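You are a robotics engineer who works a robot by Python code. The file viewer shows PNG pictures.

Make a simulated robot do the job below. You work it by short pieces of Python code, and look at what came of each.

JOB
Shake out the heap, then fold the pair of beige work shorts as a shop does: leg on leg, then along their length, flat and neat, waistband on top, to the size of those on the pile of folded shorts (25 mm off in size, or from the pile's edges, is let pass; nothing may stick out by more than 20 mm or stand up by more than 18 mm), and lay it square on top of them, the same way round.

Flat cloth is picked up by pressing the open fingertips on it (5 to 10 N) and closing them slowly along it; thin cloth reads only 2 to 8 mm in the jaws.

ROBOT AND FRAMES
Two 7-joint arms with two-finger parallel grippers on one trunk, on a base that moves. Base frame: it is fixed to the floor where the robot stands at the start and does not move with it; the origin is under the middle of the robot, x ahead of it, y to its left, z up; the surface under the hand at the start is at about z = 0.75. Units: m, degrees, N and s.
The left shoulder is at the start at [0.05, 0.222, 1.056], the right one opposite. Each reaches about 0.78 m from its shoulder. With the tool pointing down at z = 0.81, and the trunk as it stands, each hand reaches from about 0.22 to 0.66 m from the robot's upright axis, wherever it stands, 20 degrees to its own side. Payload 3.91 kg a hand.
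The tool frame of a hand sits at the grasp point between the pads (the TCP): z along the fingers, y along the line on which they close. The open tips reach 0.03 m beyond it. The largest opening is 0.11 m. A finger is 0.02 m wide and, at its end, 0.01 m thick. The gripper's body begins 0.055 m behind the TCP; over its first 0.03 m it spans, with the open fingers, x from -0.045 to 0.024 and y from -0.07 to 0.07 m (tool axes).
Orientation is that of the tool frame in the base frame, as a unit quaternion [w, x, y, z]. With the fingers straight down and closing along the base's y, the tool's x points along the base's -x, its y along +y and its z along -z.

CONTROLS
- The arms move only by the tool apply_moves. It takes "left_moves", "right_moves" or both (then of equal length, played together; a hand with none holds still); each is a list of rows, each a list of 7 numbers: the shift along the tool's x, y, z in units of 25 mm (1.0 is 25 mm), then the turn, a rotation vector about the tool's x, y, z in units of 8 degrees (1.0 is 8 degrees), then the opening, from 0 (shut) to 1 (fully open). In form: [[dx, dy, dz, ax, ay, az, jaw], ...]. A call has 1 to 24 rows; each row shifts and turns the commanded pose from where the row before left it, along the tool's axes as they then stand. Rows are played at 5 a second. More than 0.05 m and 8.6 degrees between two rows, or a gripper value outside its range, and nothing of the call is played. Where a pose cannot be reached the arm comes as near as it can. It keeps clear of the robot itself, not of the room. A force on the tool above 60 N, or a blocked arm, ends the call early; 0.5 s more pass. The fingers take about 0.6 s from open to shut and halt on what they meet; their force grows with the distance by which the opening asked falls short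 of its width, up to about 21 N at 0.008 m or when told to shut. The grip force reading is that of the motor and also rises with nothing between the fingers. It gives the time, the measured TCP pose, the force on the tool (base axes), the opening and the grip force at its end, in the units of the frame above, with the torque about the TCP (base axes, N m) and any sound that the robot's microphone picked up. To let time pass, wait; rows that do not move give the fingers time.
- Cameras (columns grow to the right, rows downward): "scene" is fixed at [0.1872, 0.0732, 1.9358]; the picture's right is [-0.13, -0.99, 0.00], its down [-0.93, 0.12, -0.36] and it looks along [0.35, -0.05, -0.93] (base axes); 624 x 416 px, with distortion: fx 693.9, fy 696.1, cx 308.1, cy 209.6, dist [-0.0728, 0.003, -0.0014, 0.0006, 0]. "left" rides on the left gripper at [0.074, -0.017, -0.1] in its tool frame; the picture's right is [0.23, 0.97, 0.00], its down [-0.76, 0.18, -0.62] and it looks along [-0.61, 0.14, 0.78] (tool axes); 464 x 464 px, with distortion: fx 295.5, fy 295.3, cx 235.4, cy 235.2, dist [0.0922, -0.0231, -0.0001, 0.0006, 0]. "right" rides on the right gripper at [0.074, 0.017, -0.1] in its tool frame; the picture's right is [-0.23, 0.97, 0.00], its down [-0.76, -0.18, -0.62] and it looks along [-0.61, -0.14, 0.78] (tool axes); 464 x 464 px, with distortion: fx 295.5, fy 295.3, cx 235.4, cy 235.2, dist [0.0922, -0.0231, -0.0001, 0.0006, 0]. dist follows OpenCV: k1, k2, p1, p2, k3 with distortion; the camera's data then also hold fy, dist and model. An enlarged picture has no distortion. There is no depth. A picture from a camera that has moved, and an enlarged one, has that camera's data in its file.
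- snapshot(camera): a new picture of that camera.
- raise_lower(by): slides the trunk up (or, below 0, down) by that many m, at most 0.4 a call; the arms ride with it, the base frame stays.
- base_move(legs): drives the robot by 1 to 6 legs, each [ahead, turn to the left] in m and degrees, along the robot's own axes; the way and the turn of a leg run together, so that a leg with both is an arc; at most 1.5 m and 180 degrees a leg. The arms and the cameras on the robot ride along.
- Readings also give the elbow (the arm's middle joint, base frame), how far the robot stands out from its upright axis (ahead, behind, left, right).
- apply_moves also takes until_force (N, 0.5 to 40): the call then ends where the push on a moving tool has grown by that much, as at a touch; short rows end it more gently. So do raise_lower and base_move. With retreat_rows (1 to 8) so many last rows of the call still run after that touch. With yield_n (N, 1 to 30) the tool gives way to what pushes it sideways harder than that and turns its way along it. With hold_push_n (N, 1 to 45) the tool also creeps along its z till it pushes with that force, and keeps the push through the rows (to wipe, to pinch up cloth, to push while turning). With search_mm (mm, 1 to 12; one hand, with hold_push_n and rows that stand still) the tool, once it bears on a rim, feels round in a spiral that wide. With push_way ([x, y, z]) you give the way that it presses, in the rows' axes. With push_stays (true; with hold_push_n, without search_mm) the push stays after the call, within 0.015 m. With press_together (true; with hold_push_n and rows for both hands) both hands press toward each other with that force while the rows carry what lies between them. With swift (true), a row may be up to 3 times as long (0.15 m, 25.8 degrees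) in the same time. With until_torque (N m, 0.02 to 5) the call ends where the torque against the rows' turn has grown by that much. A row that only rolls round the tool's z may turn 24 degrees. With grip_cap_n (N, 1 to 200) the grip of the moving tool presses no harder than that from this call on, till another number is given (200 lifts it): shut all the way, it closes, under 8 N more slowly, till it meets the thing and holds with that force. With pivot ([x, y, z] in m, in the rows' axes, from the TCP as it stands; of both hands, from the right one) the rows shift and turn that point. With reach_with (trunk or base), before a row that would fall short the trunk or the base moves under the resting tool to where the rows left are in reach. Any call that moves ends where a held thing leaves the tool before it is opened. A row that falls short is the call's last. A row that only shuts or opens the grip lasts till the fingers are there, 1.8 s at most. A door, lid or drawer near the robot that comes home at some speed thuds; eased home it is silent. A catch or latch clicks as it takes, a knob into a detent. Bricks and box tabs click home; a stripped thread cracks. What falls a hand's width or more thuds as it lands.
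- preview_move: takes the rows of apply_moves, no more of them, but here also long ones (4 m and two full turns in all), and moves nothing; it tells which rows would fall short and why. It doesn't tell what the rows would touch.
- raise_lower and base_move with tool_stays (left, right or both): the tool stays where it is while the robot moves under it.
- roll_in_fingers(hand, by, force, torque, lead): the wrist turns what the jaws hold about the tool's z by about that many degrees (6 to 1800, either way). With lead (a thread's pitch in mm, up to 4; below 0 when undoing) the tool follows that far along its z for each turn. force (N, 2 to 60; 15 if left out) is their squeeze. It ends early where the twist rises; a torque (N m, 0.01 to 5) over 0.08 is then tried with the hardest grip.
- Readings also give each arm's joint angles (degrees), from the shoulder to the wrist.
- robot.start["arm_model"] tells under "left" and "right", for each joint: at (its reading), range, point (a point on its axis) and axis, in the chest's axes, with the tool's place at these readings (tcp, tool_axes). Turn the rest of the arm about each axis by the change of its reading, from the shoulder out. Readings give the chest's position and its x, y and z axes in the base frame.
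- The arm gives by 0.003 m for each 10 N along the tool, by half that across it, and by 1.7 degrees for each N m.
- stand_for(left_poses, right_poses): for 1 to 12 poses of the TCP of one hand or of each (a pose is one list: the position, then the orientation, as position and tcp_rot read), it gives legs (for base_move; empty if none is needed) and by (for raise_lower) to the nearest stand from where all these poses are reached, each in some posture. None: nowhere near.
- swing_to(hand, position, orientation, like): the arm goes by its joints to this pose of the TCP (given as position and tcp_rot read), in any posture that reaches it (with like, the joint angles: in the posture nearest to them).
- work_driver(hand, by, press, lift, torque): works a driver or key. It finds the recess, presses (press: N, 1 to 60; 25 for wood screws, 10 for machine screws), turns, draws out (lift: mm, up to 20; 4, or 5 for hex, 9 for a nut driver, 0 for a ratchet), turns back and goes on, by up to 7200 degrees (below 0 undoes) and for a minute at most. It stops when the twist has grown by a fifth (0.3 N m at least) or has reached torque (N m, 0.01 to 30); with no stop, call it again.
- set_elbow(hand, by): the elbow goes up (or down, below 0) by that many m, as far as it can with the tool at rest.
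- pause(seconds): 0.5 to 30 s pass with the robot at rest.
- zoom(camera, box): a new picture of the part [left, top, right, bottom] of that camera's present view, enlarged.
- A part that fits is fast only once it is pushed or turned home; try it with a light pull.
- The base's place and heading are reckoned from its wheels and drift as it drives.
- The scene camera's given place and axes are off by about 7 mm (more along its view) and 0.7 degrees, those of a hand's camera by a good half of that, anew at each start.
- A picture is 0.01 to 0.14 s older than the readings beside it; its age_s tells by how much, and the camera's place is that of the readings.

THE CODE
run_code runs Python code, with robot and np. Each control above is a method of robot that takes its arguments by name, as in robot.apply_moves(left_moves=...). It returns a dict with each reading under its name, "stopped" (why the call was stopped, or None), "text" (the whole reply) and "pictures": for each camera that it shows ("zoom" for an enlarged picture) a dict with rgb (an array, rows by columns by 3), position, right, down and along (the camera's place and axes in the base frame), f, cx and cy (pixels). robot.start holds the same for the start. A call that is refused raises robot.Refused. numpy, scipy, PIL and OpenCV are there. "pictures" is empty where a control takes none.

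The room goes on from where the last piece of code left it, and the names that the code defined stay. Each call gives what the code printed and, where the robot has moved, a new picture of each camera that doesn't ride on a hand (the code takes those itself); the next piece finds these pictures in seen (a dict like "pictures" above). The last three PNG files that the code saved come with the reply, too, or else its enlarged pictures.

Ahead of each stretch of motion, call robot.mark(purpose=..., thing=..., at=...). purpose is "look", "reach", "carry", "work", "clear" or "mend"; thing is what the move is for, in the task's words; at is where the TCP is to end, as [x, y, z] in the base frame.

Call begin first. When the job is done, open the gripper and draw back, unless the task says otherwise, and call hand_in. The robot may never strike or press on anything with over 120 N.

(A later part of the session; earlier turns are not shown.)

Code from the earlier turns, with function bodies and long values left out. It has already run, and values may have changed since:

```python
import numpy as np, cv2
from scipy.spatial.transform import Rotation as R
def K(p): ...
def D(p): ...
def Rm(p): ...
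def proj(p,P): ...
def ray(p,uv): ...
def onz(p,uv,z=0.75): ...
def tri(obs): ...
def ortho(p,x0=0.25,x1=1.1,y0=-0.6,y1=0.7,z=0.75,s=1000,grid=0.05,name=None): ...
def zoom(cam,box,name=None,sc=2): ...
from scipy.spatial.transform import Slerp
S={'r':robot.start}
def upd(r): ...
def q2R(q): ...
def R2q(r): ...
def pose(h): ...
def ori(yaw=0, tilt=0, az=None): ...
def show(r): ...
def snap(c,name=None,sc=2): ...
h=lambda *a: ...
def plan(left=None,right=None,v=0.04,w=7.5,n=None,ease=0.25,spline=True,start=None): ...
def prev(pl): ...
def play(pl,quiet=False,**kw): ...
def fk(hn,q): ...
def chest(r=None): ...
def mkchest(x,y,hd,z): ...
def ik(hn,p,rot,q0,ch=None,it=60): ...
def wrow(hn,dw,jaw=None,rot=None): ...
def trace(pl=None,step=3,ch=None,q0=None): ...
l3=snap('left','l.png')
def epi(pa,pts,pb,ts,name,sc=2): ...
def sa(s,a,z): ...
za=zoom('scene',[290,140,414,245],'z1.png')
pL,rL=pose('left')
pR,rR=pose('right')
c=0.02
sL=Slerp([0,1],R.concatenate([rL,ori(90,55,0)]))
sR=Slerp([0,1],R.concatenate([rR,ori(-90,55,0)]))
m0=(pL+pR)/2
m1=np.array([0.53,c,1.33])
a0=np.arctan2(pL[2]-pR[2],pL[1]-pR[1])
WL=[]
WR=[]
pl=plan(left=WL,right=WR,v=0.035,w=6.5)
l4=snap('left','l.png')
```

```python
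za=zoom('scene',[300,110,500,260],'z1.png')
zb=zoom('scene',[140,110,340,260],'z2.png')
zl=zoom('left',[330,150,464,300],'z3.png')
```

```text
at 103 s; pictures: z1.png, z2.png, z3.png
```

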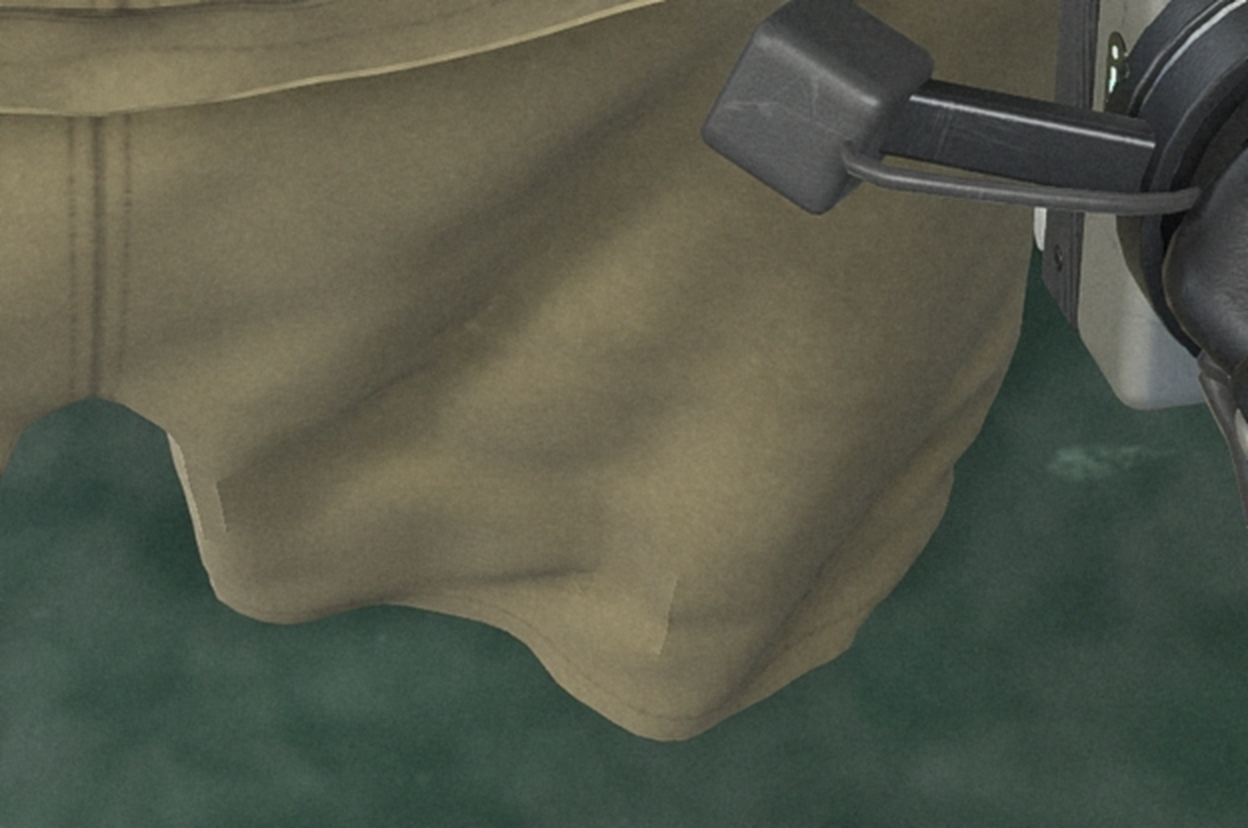

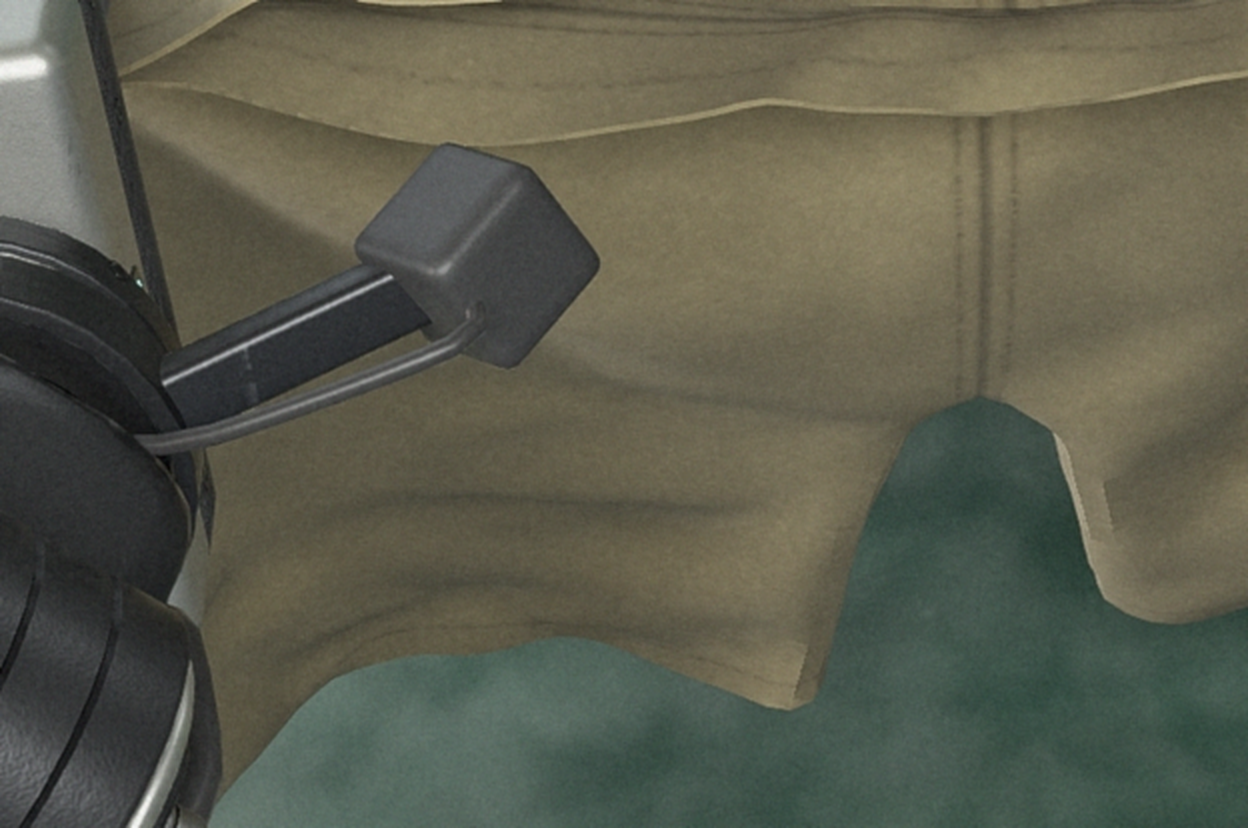

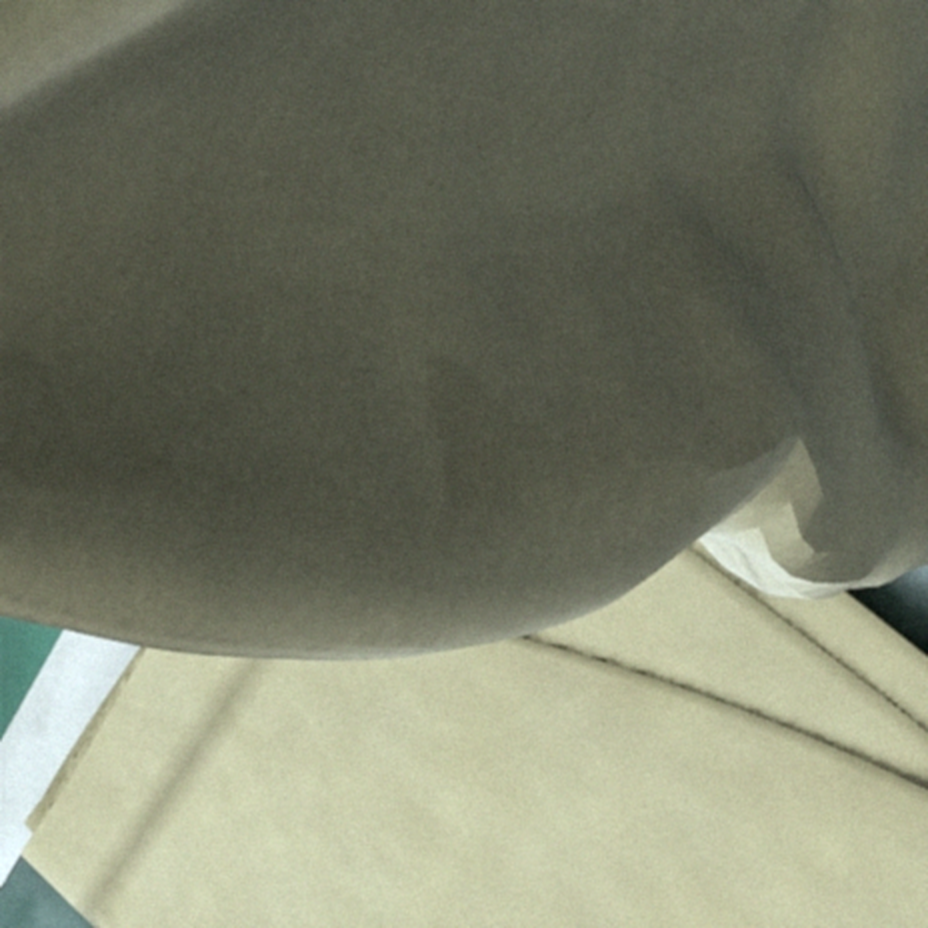

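```python
print('pile far-left',np.round(onz(zl,[h(25,825),h(140,650)],0.785),3))
print('hem z',[np.round(onz(zb,h(795,708),z)[0],3) for z in(0.84,0.86,0.88)])
zpile=zl
c=0.012; HW=0.179
pL,rL=pose('left'); pR,rR=pose('right')
dL=np.array([0.53,c+HW,1.33])-pL; dR=np.array([0.53,c-HW,1.33])-pR
seq=[(0.0,-0.045),(0.02,-0.045),(0,0),(-0.04,0.12),(0,0),(0.05,-0.12),(0,0),(-0.05,0.12),(0,0),(0.05,-0.12),(0,0),(0.0,0.03),(0.0,0.02),(0,0)]
L=[wrow('left',np.array([dx,0,dz])+(dL/2 if i<2 else 0)) for i,(dx,dz) in enumerate(seq)]
Rr=[wrow('right',np.array([dx,0,dz])+(dR/2 if i<2 else 0)) for i,(dx,dz) in enumerate(seq)]
print(robot.preview_move(left_moves=L,right_moves=Rr)['text'])
robot.mark(purpose='work',thing='shake out the shorts',at=[0.56,c+HW,1.29])
r=play({'left_moves':L,'right_moves':Rr},swift=True)
r=upd(robot.pause(seconds=1.0))
s4=snap('scene','s.png')
```

```text
pile far-left [[0.707 0.673 0.785]
 [0.704 0.561 0.785]]
hem z [array([0.559, 0.086, 0.84 ]), array([0.552, 0.086, 0.86 ]), array([0.545, 0.086, 0.88 ])]
every row is in reach
t 106.8 stopped None base [0.0603, -0.0017, 0.1] chest z 1.0563
  left [0.5591 0.1906 1.2908] z [ 0.82 -0.   -0.57] y [-0.57  0.01 -0.82] F [1.5, -4.9, -1.1] w 0.0032 gf 20.5 q [140.6, 38.9, -91.5, 87.3, -93.3, 85.4, -41.7] el [0.267, 0.393, 1.245]
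  right [ 0.5592 -0.167   1.2906] z [ 0.82  0.   -0.58] y [ 0.58 -0.    0.82] F [0.1, 1.6, -2.9] w 0.0038 gf 7.1 q [136.6, 35.2, -85.7, 86.2, -96.5, 89.0, -39.1] el [0.284, -0.378, 1.243]
["left joints allow a turn about the tool's z of: [130.0, -210.0]", "right joints allow a turn about the tool's z of: [210.0, -130.0]"]
at 109 s; pictures: scene, s.png
```

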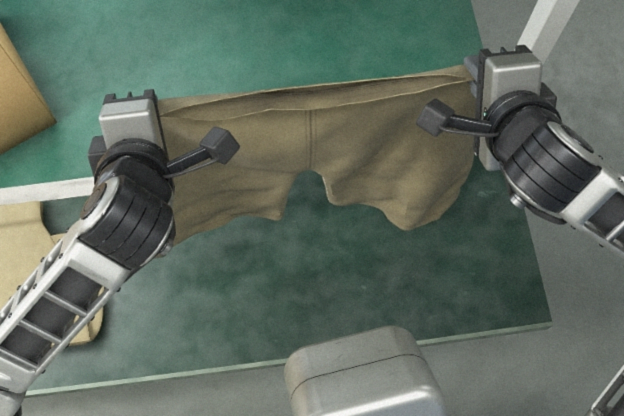

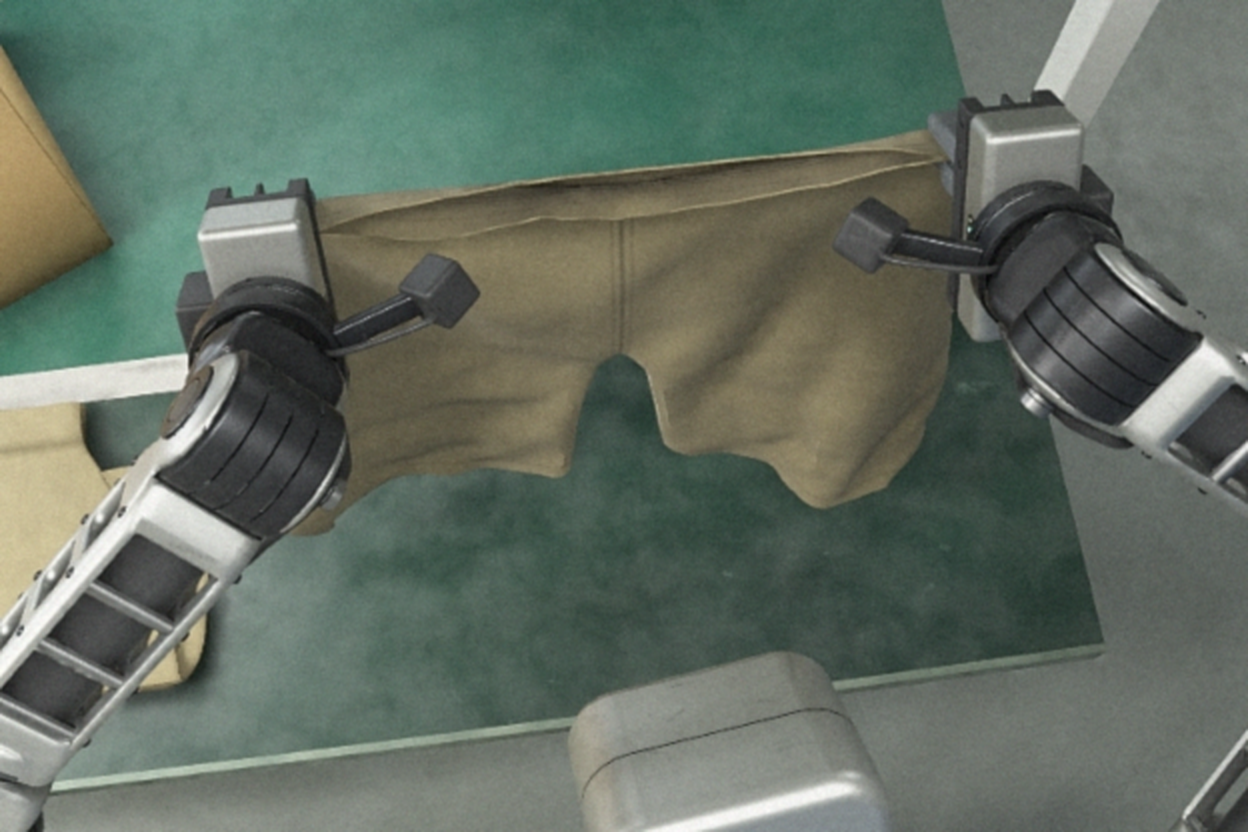

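```python
def both(wps,c,hw,jaw=0):
    L=[((x,c+hw,z),ori(90,t,0),jaw) for x,z,t in wps]; Rr=[((x,c-hw,z),ori(-90,t,0),jaw) for x,z,t in wps]
    return dict(left=L,right=Rr)
HW=0.178
out=[(0.72,1.27,72),(0.845,1.24,84)]
lay=[(0.79,1.185,76),(0.70,1.105,66),(0.60,1.005,58),(0.50,0.895,50),(0.43,0.815,46),(0.379,0.789,45)]
pl=plan(**both(out+lay,c,HW),v=0.049,ease=0,n=24); prev(pl); trace(step=3)
```

```text
25 rows: left hand would fall short: row 24 (row 24: joint 4, 5 at its end (1 is at the shoulder); short by 0.032 m and 1.0 degrees; the last pose is in reach with the trunk moved by 0.05 m; with reach_with the robot looks for a place from which the rows are in reach)
right hand would fall short: row 24 (row 24: joint 4, 5 at its end (1 is at the shoulder); short by 0.013 m and 0.0 degrees; the last pose is in reach with the trunk moved by 0.05 m; with reach_with the robot looks for a place from which the rows are in reach)
left 0 [0.56 0.19 1.29] [140.  39. -90.  87. -94.  86. -42.] 0.0 0.0 [0.27 0.39 1.24]
left 3 [0.67 0.19 1.28] [ 128.   33.  -91.   76. -110.   68.  -44.] 0.0 0.0 [0.32 0.37 1.22]
left 6 [0.8  0.19 1.26] [ 118.   19.  -95.   45. -116.   43.  -50.] 0.0 0.0 [0.37 0.3  1.19]
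left 9 [0.82 0.19 1.21] [ 114.   20. -102.   48. -121.   37.  -40.] 0.0 0.0 [0.37 0.3  1.17]
left 12 [0.73 0.19 1.13] [ 118.   36. -105.   84. -127.   51.  -24.] 0.0 0.0 [0.34 0.38 1.17]
left 15 [0.65 0.19 1.05] [ 115.   47. -105.  108. -131.   62.  -15.] 0.0 0.0 [0.31 0.43 1.14]
left 18 [0.57 0.19 0.97] [ 109.   54. -107.  126. -138.   69.   -5.] 0.0 0.0 [0.29 0.45 1.11]
left 21 [0.49 0.19 0.89] [  99.   58. -112.  139. -149.   75.    4.] 0.0 0.0 [0.29 0.46 1.08]
left 23 [0.44 0.19 0.83] [  93.   56. -122.  142. -162.   78.   14.] 0.012 1.7 [0.29 0.46 1.06]
left 24 [0.41 0.19 0.8 ] [ 104.   46. -142.  142. -162.   78.   31.] 0.03 6.5 [0.32 0.43 1.09]
left 25 [0.38 0.19 0.79] [ 101.   41. -145.  142. -162.   85.   40.] 0.048 11.6 [0.34 0.41 1.09]
right 0 [ 0.56 -0.17  1.29] [138.  35. -88.  86. -95.  88. -39.] 0.0 0.0 [ 0.28 -0.38  1.25]
right 3 [ 0.67 -0.17  1.28] [ 128.   30.  -91.   75. -111.   69.  -41.] 0.0 0.0 [ 0.32 -0.35  1.22]
right 6 [ 0.8  -0.17  1.26] [ 118.   15.  -96.   43. -117.   44.  -48.] 0.0 0.0 [ 0.37 -0.28  1.19]
right 9 [ 0.82 -0.17  1.21] [ 115.   16. -103.   46. -122.   38.  -38.] 0.0 0.0 [ 0.38 -0.29  1.17]
right 12 [ 0.73 -0.17  1.13] [ 118.   33. -106.   83. -127.   53.  -21.] 0.0 0.0 [ 0.34 -0.37  1.18]
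right 15 [ 0.65 -0.17  1.05] [ 116.   42. -106.  107. -131.   63.  -11.] 0.0 0.0 [ 0.32 -0.41  1.15]
right 18 [ 0.57 -0.17  0.97] [ 111.   49. -109.  125. -137.   71.   -1.] 0.0 0.0 [ 0.31 -0.43  1.12]
right 21 [ 0.49 -0.17  0.89] [ 102.   50. -115.  138. -148.   77.   10.] 0.0 0.0 [ 0.31 -0.44  1.09]
right 23 [ 0.44 -0.17  0.83] [  97.   47. -126.  142. -159.   81.   22.] 0.004 0.7 [ 0.32 -0.43  1.07]
right 24 [ 0.41 -0.17  0.8 ] [ 102.   39. -139.  142. -162.   82.   36.] 0.021 3.6 [ 0.35 -0.4   1.09]
right 25 [ 0.38 -0.17  0.79] [ 102.   30. -145.  142. -162.   88.   48.] 0.04 7.7 [ 0.37 -0.36  1.09]
at 113 s; pictures: scene
```

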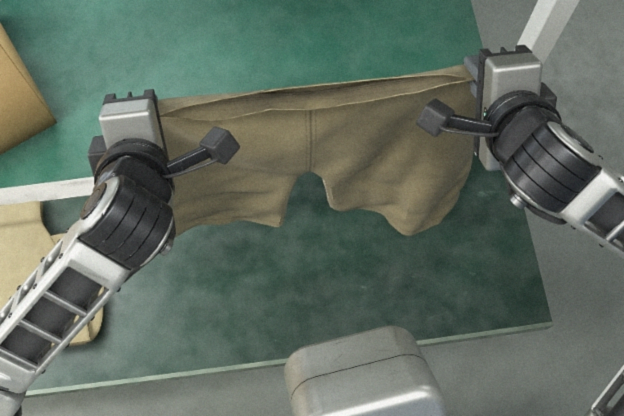

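```python
lay=[(0.79,1.185,76),(0.70,1.105,63),(0.60,1.005,50),(0.50,0.895,38),(0.43,0.818,29),(0.386,0.787,24)]
pl=plan(**both(out+lay,c,HW),v=0.049,ease=0,n=24)
for k in pl: # fold the last two rows into one for the preview only
    pl[k]=pl[k][:23]+[list(np.r_[np.sum(np.array(pl[k][23:])[:,:6],0),0])]
prev(pl)
pl=plan(**both(out,c,HW),v=0.033,ease=0.45)
robot.mark(purpose='work',thing='lay the shorts out flat on the bench',at=[0.386,c+HW,0.787])
r=play(pl)
s4=snap('scene','s.png'); l4=snap('left','l.png'); r4=snap('right','r.png')
```

```text
24 rows: every row is in reach
t 117.7 stopped None base [0.0603, -0.0017, 0.1] chest z 1.0566
  left [0.845  0.1906 1.2389] z [ 0.99  0.01 -0.1 ] y [-0.1   0.   -0.99] F [1.5, -3.9, 0.2] w 0.0032 gf 21.1 q [111.3, 8.1, -94.8, 22.9, -114.0, 29.3, -58.0] el [0.389, 0.244, 1.163]
  right [ 0.8448 -0.166   1.2398] z [ 0.99  0.   -0.1 ] y [0.1  0.   0.99] F [0.0, 2.5, -1.7] w 0.0038 gf 7.6 q [110.4, 3.9, -89.9, 19.2, -117.5, 30.1, -59.1] el [0.39, -0.223, 1.161]
["left joints allow a turn about the tool's z of: [110.0, -240.0]", "right joints allow a turn about the tool's z of: [250.0, -110.0]"]
at 120 s; pictures: scene, s.png, l.png, r.png
```

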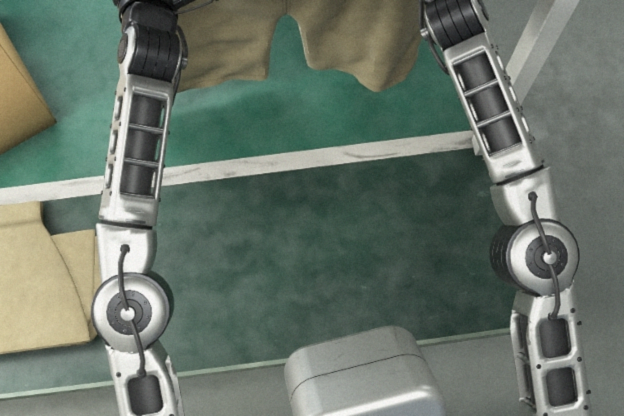

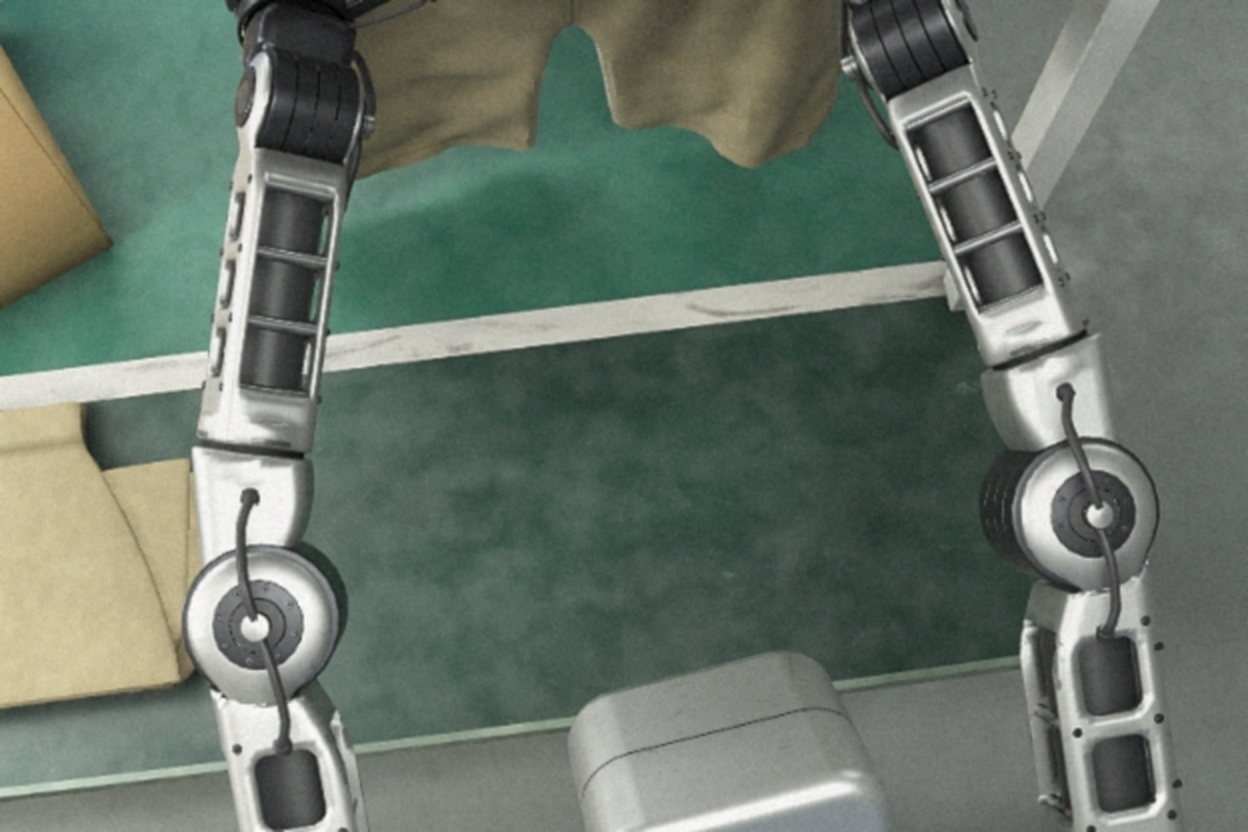

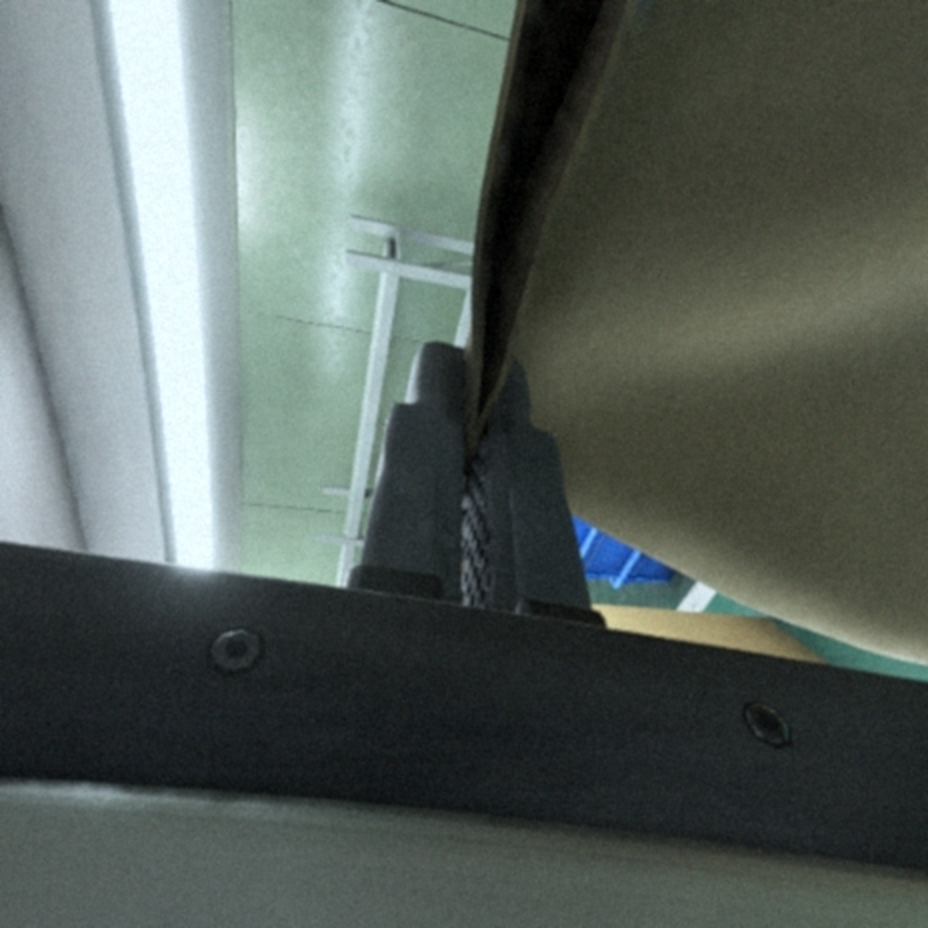

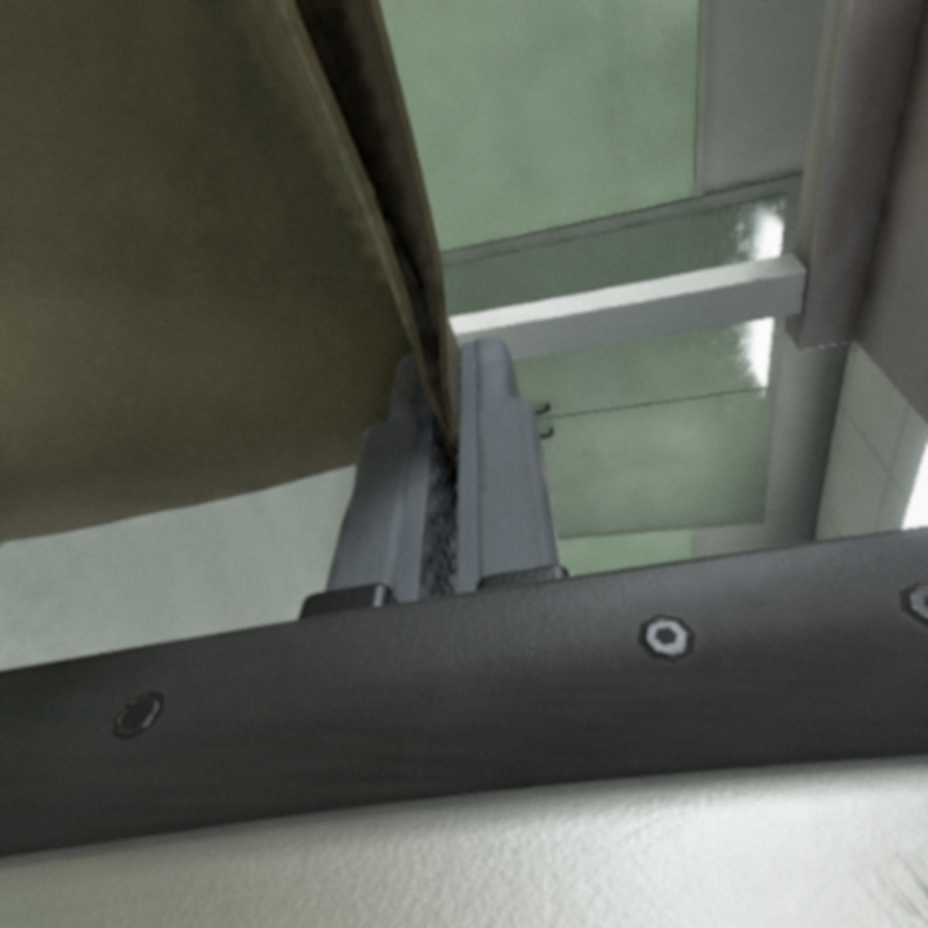

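```python
pl=plan(**both(lay,c,HW),v=0.035,ease=0.2,n=24)
r=play(pl)
s4=snap('scene'); ortho(s4,x0=0.28,x1=1.0,y0=-0.42,y1=0.55,s=1300,name='o.png')
l4=snap('left','l.png'); r4=snap('right','r.png')
```

```text
t 129.6 stopped None base [0.0604, -0.0017, 0.1] chest z 1.0573
  left [0.3869 0.189  0.7879] z [ 0.41 -0.01 -0.91] y [-0.91  0.   -0.41] F [4.3, -1.4, 3.1] w 0.0038 gf 21.0 q [94.4, 56.5, -122.5, 143.5, -138.1, 72.6, 8.0] el [0.29, 0.461, 1.06]
  right [ 0.3879 -0.1636  0.7874] z [ 0.41 -0.   -0.91] y [ 0.91 -0.    0.41] F [2.5, -0.6, 1.9] w 0.0038 gf 20.6 q [90.2, 49.6, -117.3, 142.0, -136.8, 77.6, 12.1] el [0.317, -0.438, 1.049]
["left joints allow a turn about the tool's z of: [190.0, -180.0]", "right joints allow a turn about the tool's z of: [210.0, -200.0]"]
at 130 s; pictures: scene, o.png, l.png, r.png
```

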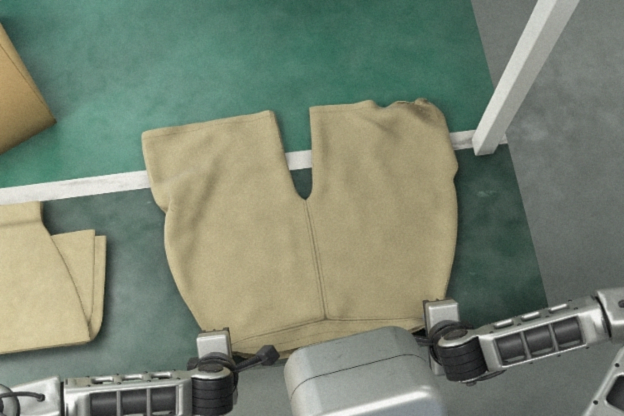

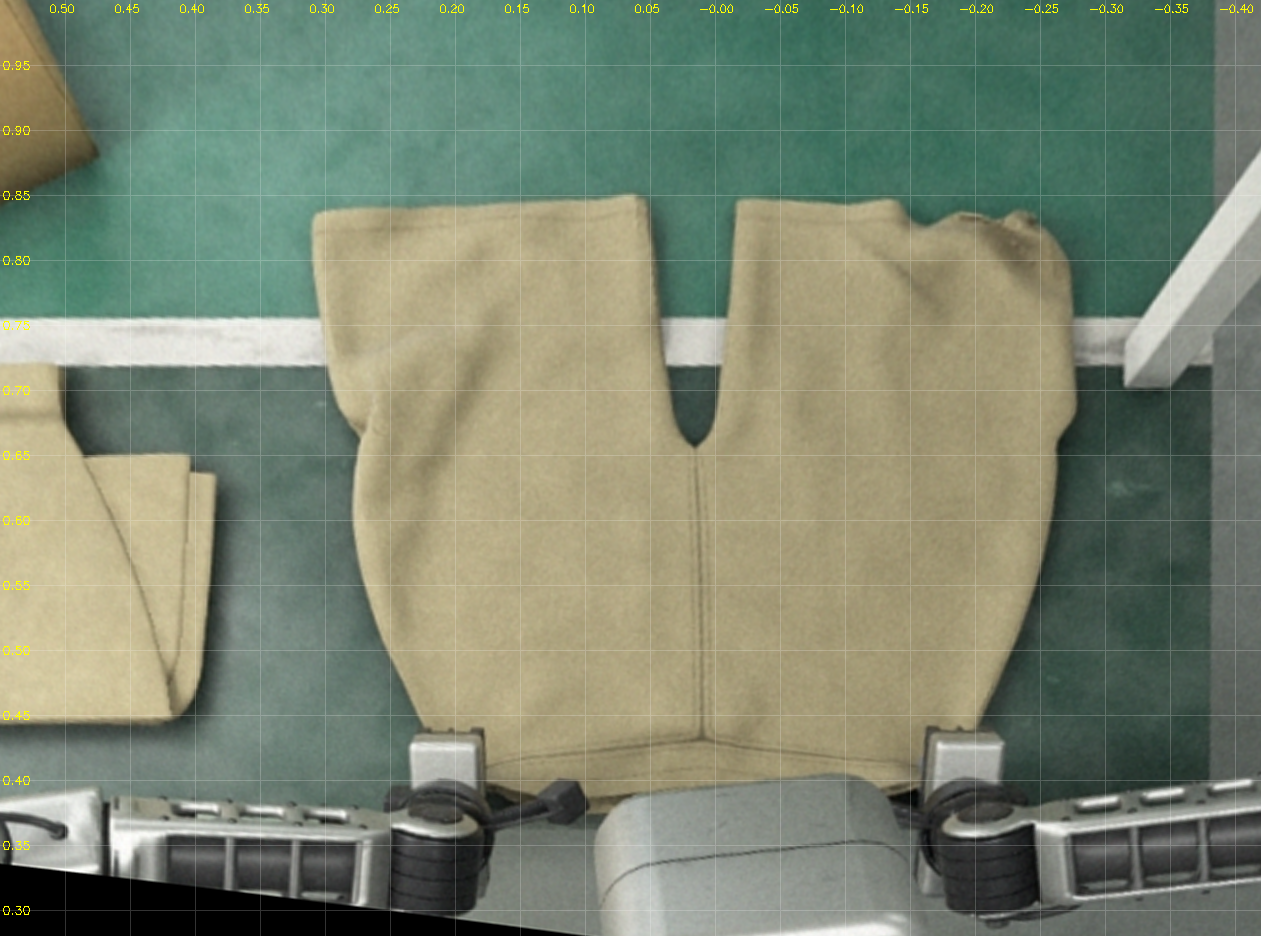

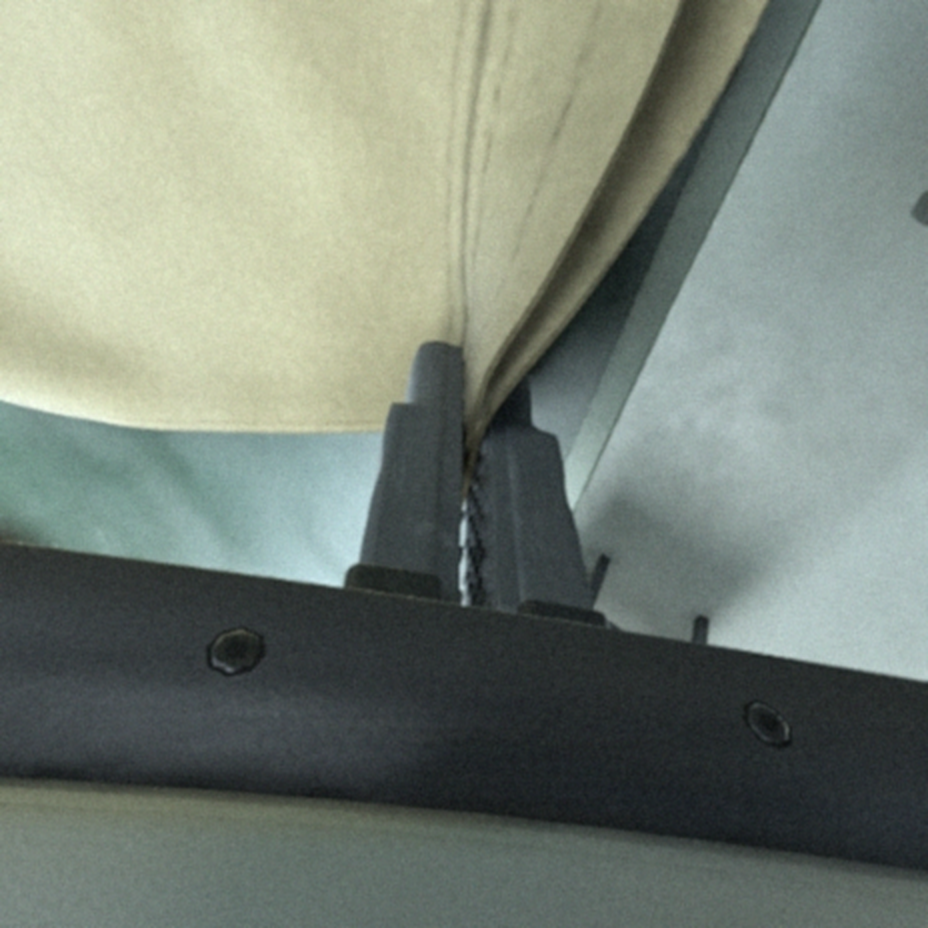

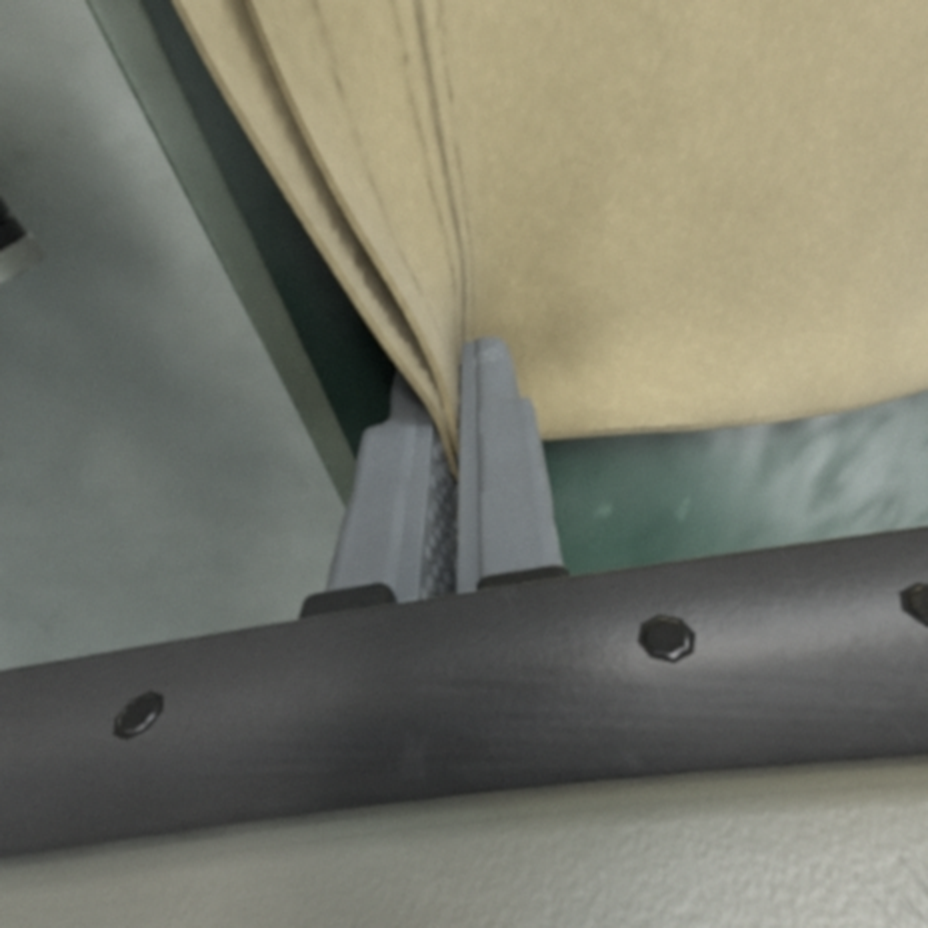

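```python
za=zoom('scene',[350,85,480,190],'z1.png')
zb=zoom('scene',[130,110,290,250],'z2.png')
```

```text
at 130 s; pictures: z1.png, z2.png
```

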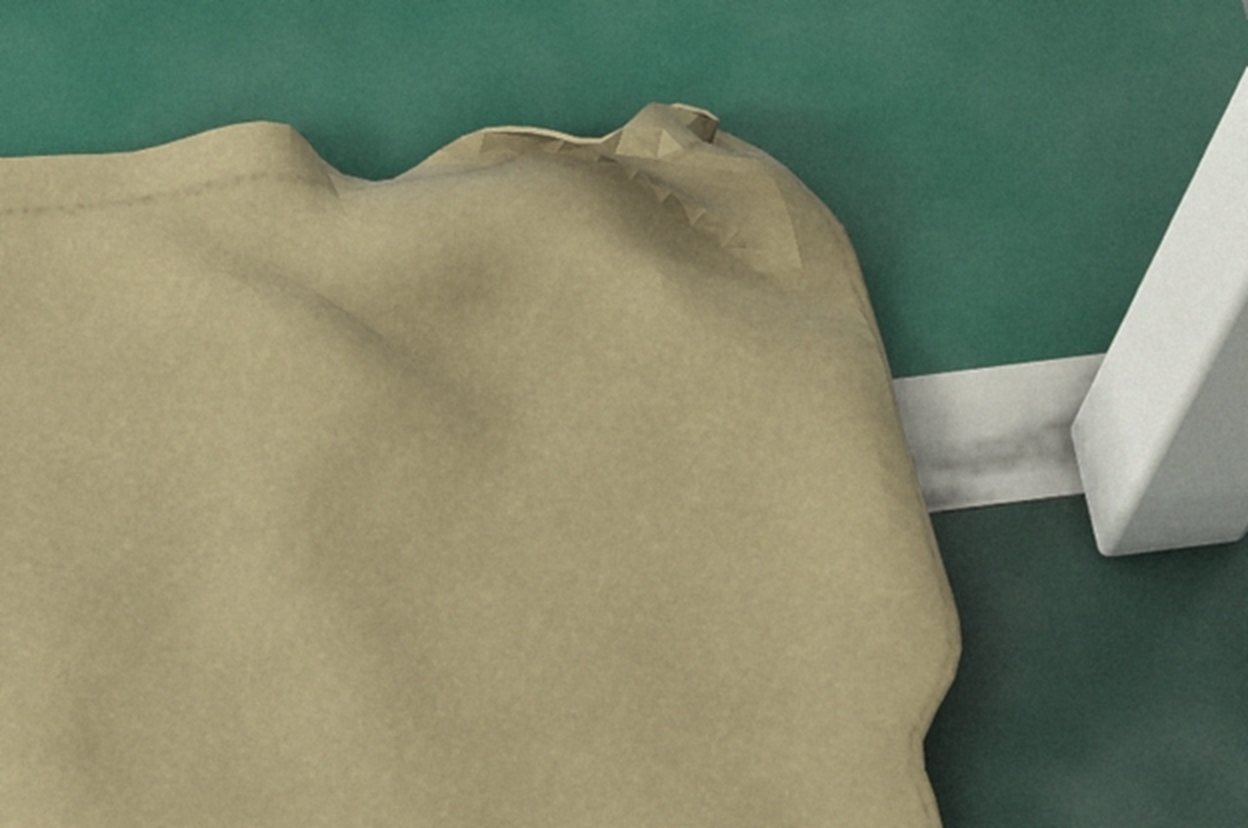

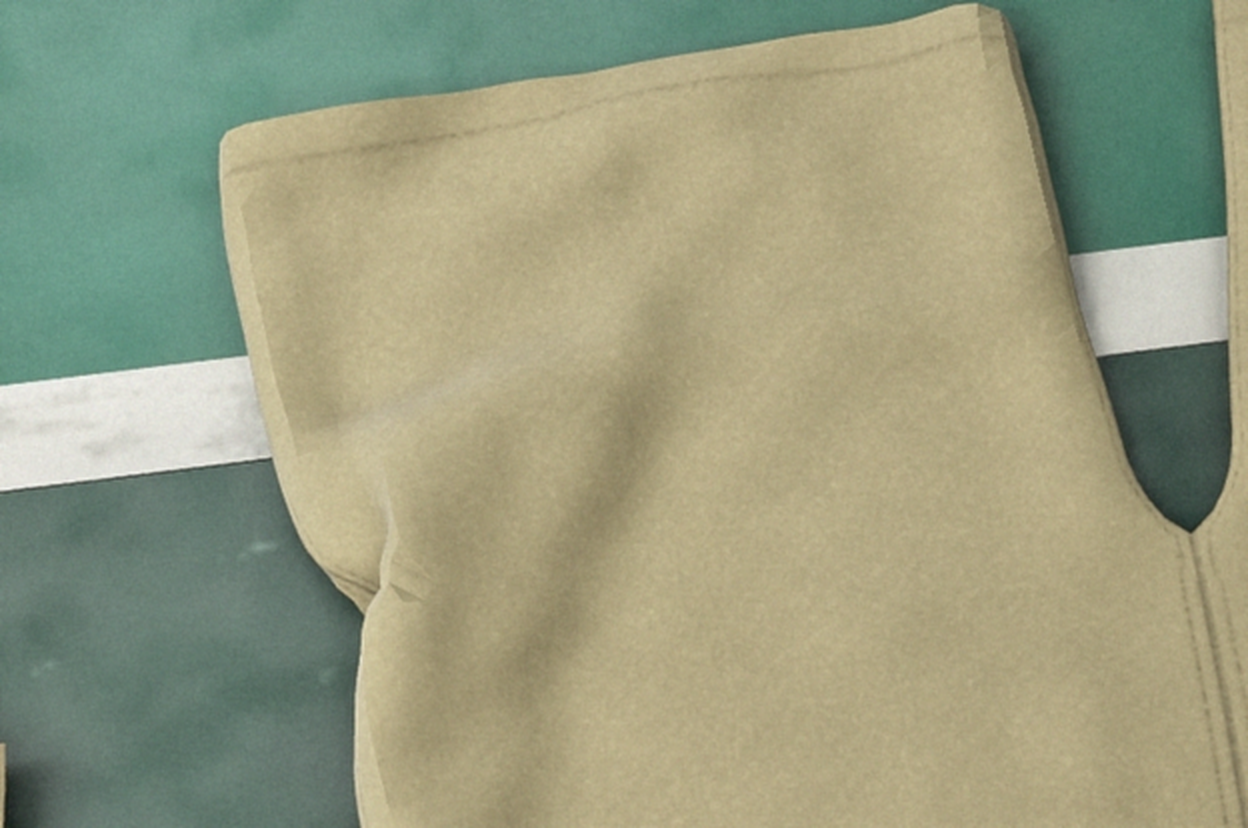

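```python
for uv in[(620,520),(740,590),(900,670)]:
    print(uv,[np.round(onz(l3,h(*uv),z)[0],2) for z in(0.1,0.3,0.5,0.65)])
pL,_=pose('left'); pR,_=pose('right')
pl=plan(left=[(pL+[0,0,0.005],ori(90,22,0),0.2),((0.376,pL[1],0.815),ori(90,10,0),0.3),((0.385,pL[1]+0.01,0.87),ori(85,3,0),0.4),((0.43,0.24,0.93),ori(60,0,0),0.45)],
        right=[(pR+[0,0,0.005],ori(-90,22,0),0.2),((0.376,pR[1],0.815),ori(-90,10,0),0.3),((0.385,pR[1]-0.005,0.87),ori(-90,3,0),0.4),((0.45,-0.18,0.93),ori(-100,5,0),0.45)],v=0.025)
for k in pl: pl[k]=[[0,0,0,0,0,0,0.12]]+pl[k]
prev(pl)
robot.mark(purpose='clear',thing='waistband of the shorts',at=[0.43,0.24,0.93])
r=play(pl)
s4=snap('scene'); ortho(s4,x0=0.28,x1=1.0,y0=-0.42,y1=0.55,s=1300,name='o.png')
l4=snap('left','l.png'); r4=snap('right','r.png'); print(r['stands out'])
```

```text
(620, 520) [array([ 0.12, -0.19,  0.1 ]), array([ 0.2 , -0.14,  0.3 ]), array([ 0.27, -0.1 ,  0.5 ]), array([ 0.32, -0.07,  0.65])]
(740, 590) [array([-0.2 , -0.25,  0.1 ]), array([-0.08, -0.19,  0.3 ]), array([ 0.05, -0.14,  0.5 ]), array([ 0.14, -0.1 ,  0.65])]
(900, 670) [array([-0.61, -0.35,  0.1 ]), array([-0.43, -0.28,  0.3 ]), array([-0.24, -0.21,  0.5 ]), array([-0.1 , -0.16,  0.65])]
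11 rows: every row is in reach
t 137.7 stopped None base [0.0603, -0.0017, 0.1] chest z 1.0575
  left [0.4302 0.2402 0.9297] z [-0.01  0.   -1.  ] y [-0.87  0.5   0.01] F [1.4, 0.4, -1.7] w 0.0481 gf 0.1 q [114.5, 60.9, -105.9, 120.2, -76.6, 89.4, -62.2] el [0.26, 0.473, 1.119]
  right [ 0.4497 -0.1804  0.9282] z [ 0.08  0.   -1.  ] y [ 0.98 -0.18  0.08] F [-0.8, -0.8, -2.2] w 0.0489 gf 0.0 q [109.0, 50.4, -99.8, 119.2, -81.5, 86.6, -12.2] el [0.305, -0.439, 1.121]
["left joints allow a turn about the tool's z of: [110.0, -240.0]", "right joints allow a turn about the tool's z of: [180.0, -160.0]"]
[0.44, 0.29, 0.54, 0.5]
at 138 s; pictures: scene, o.png, l.png, r.png
```

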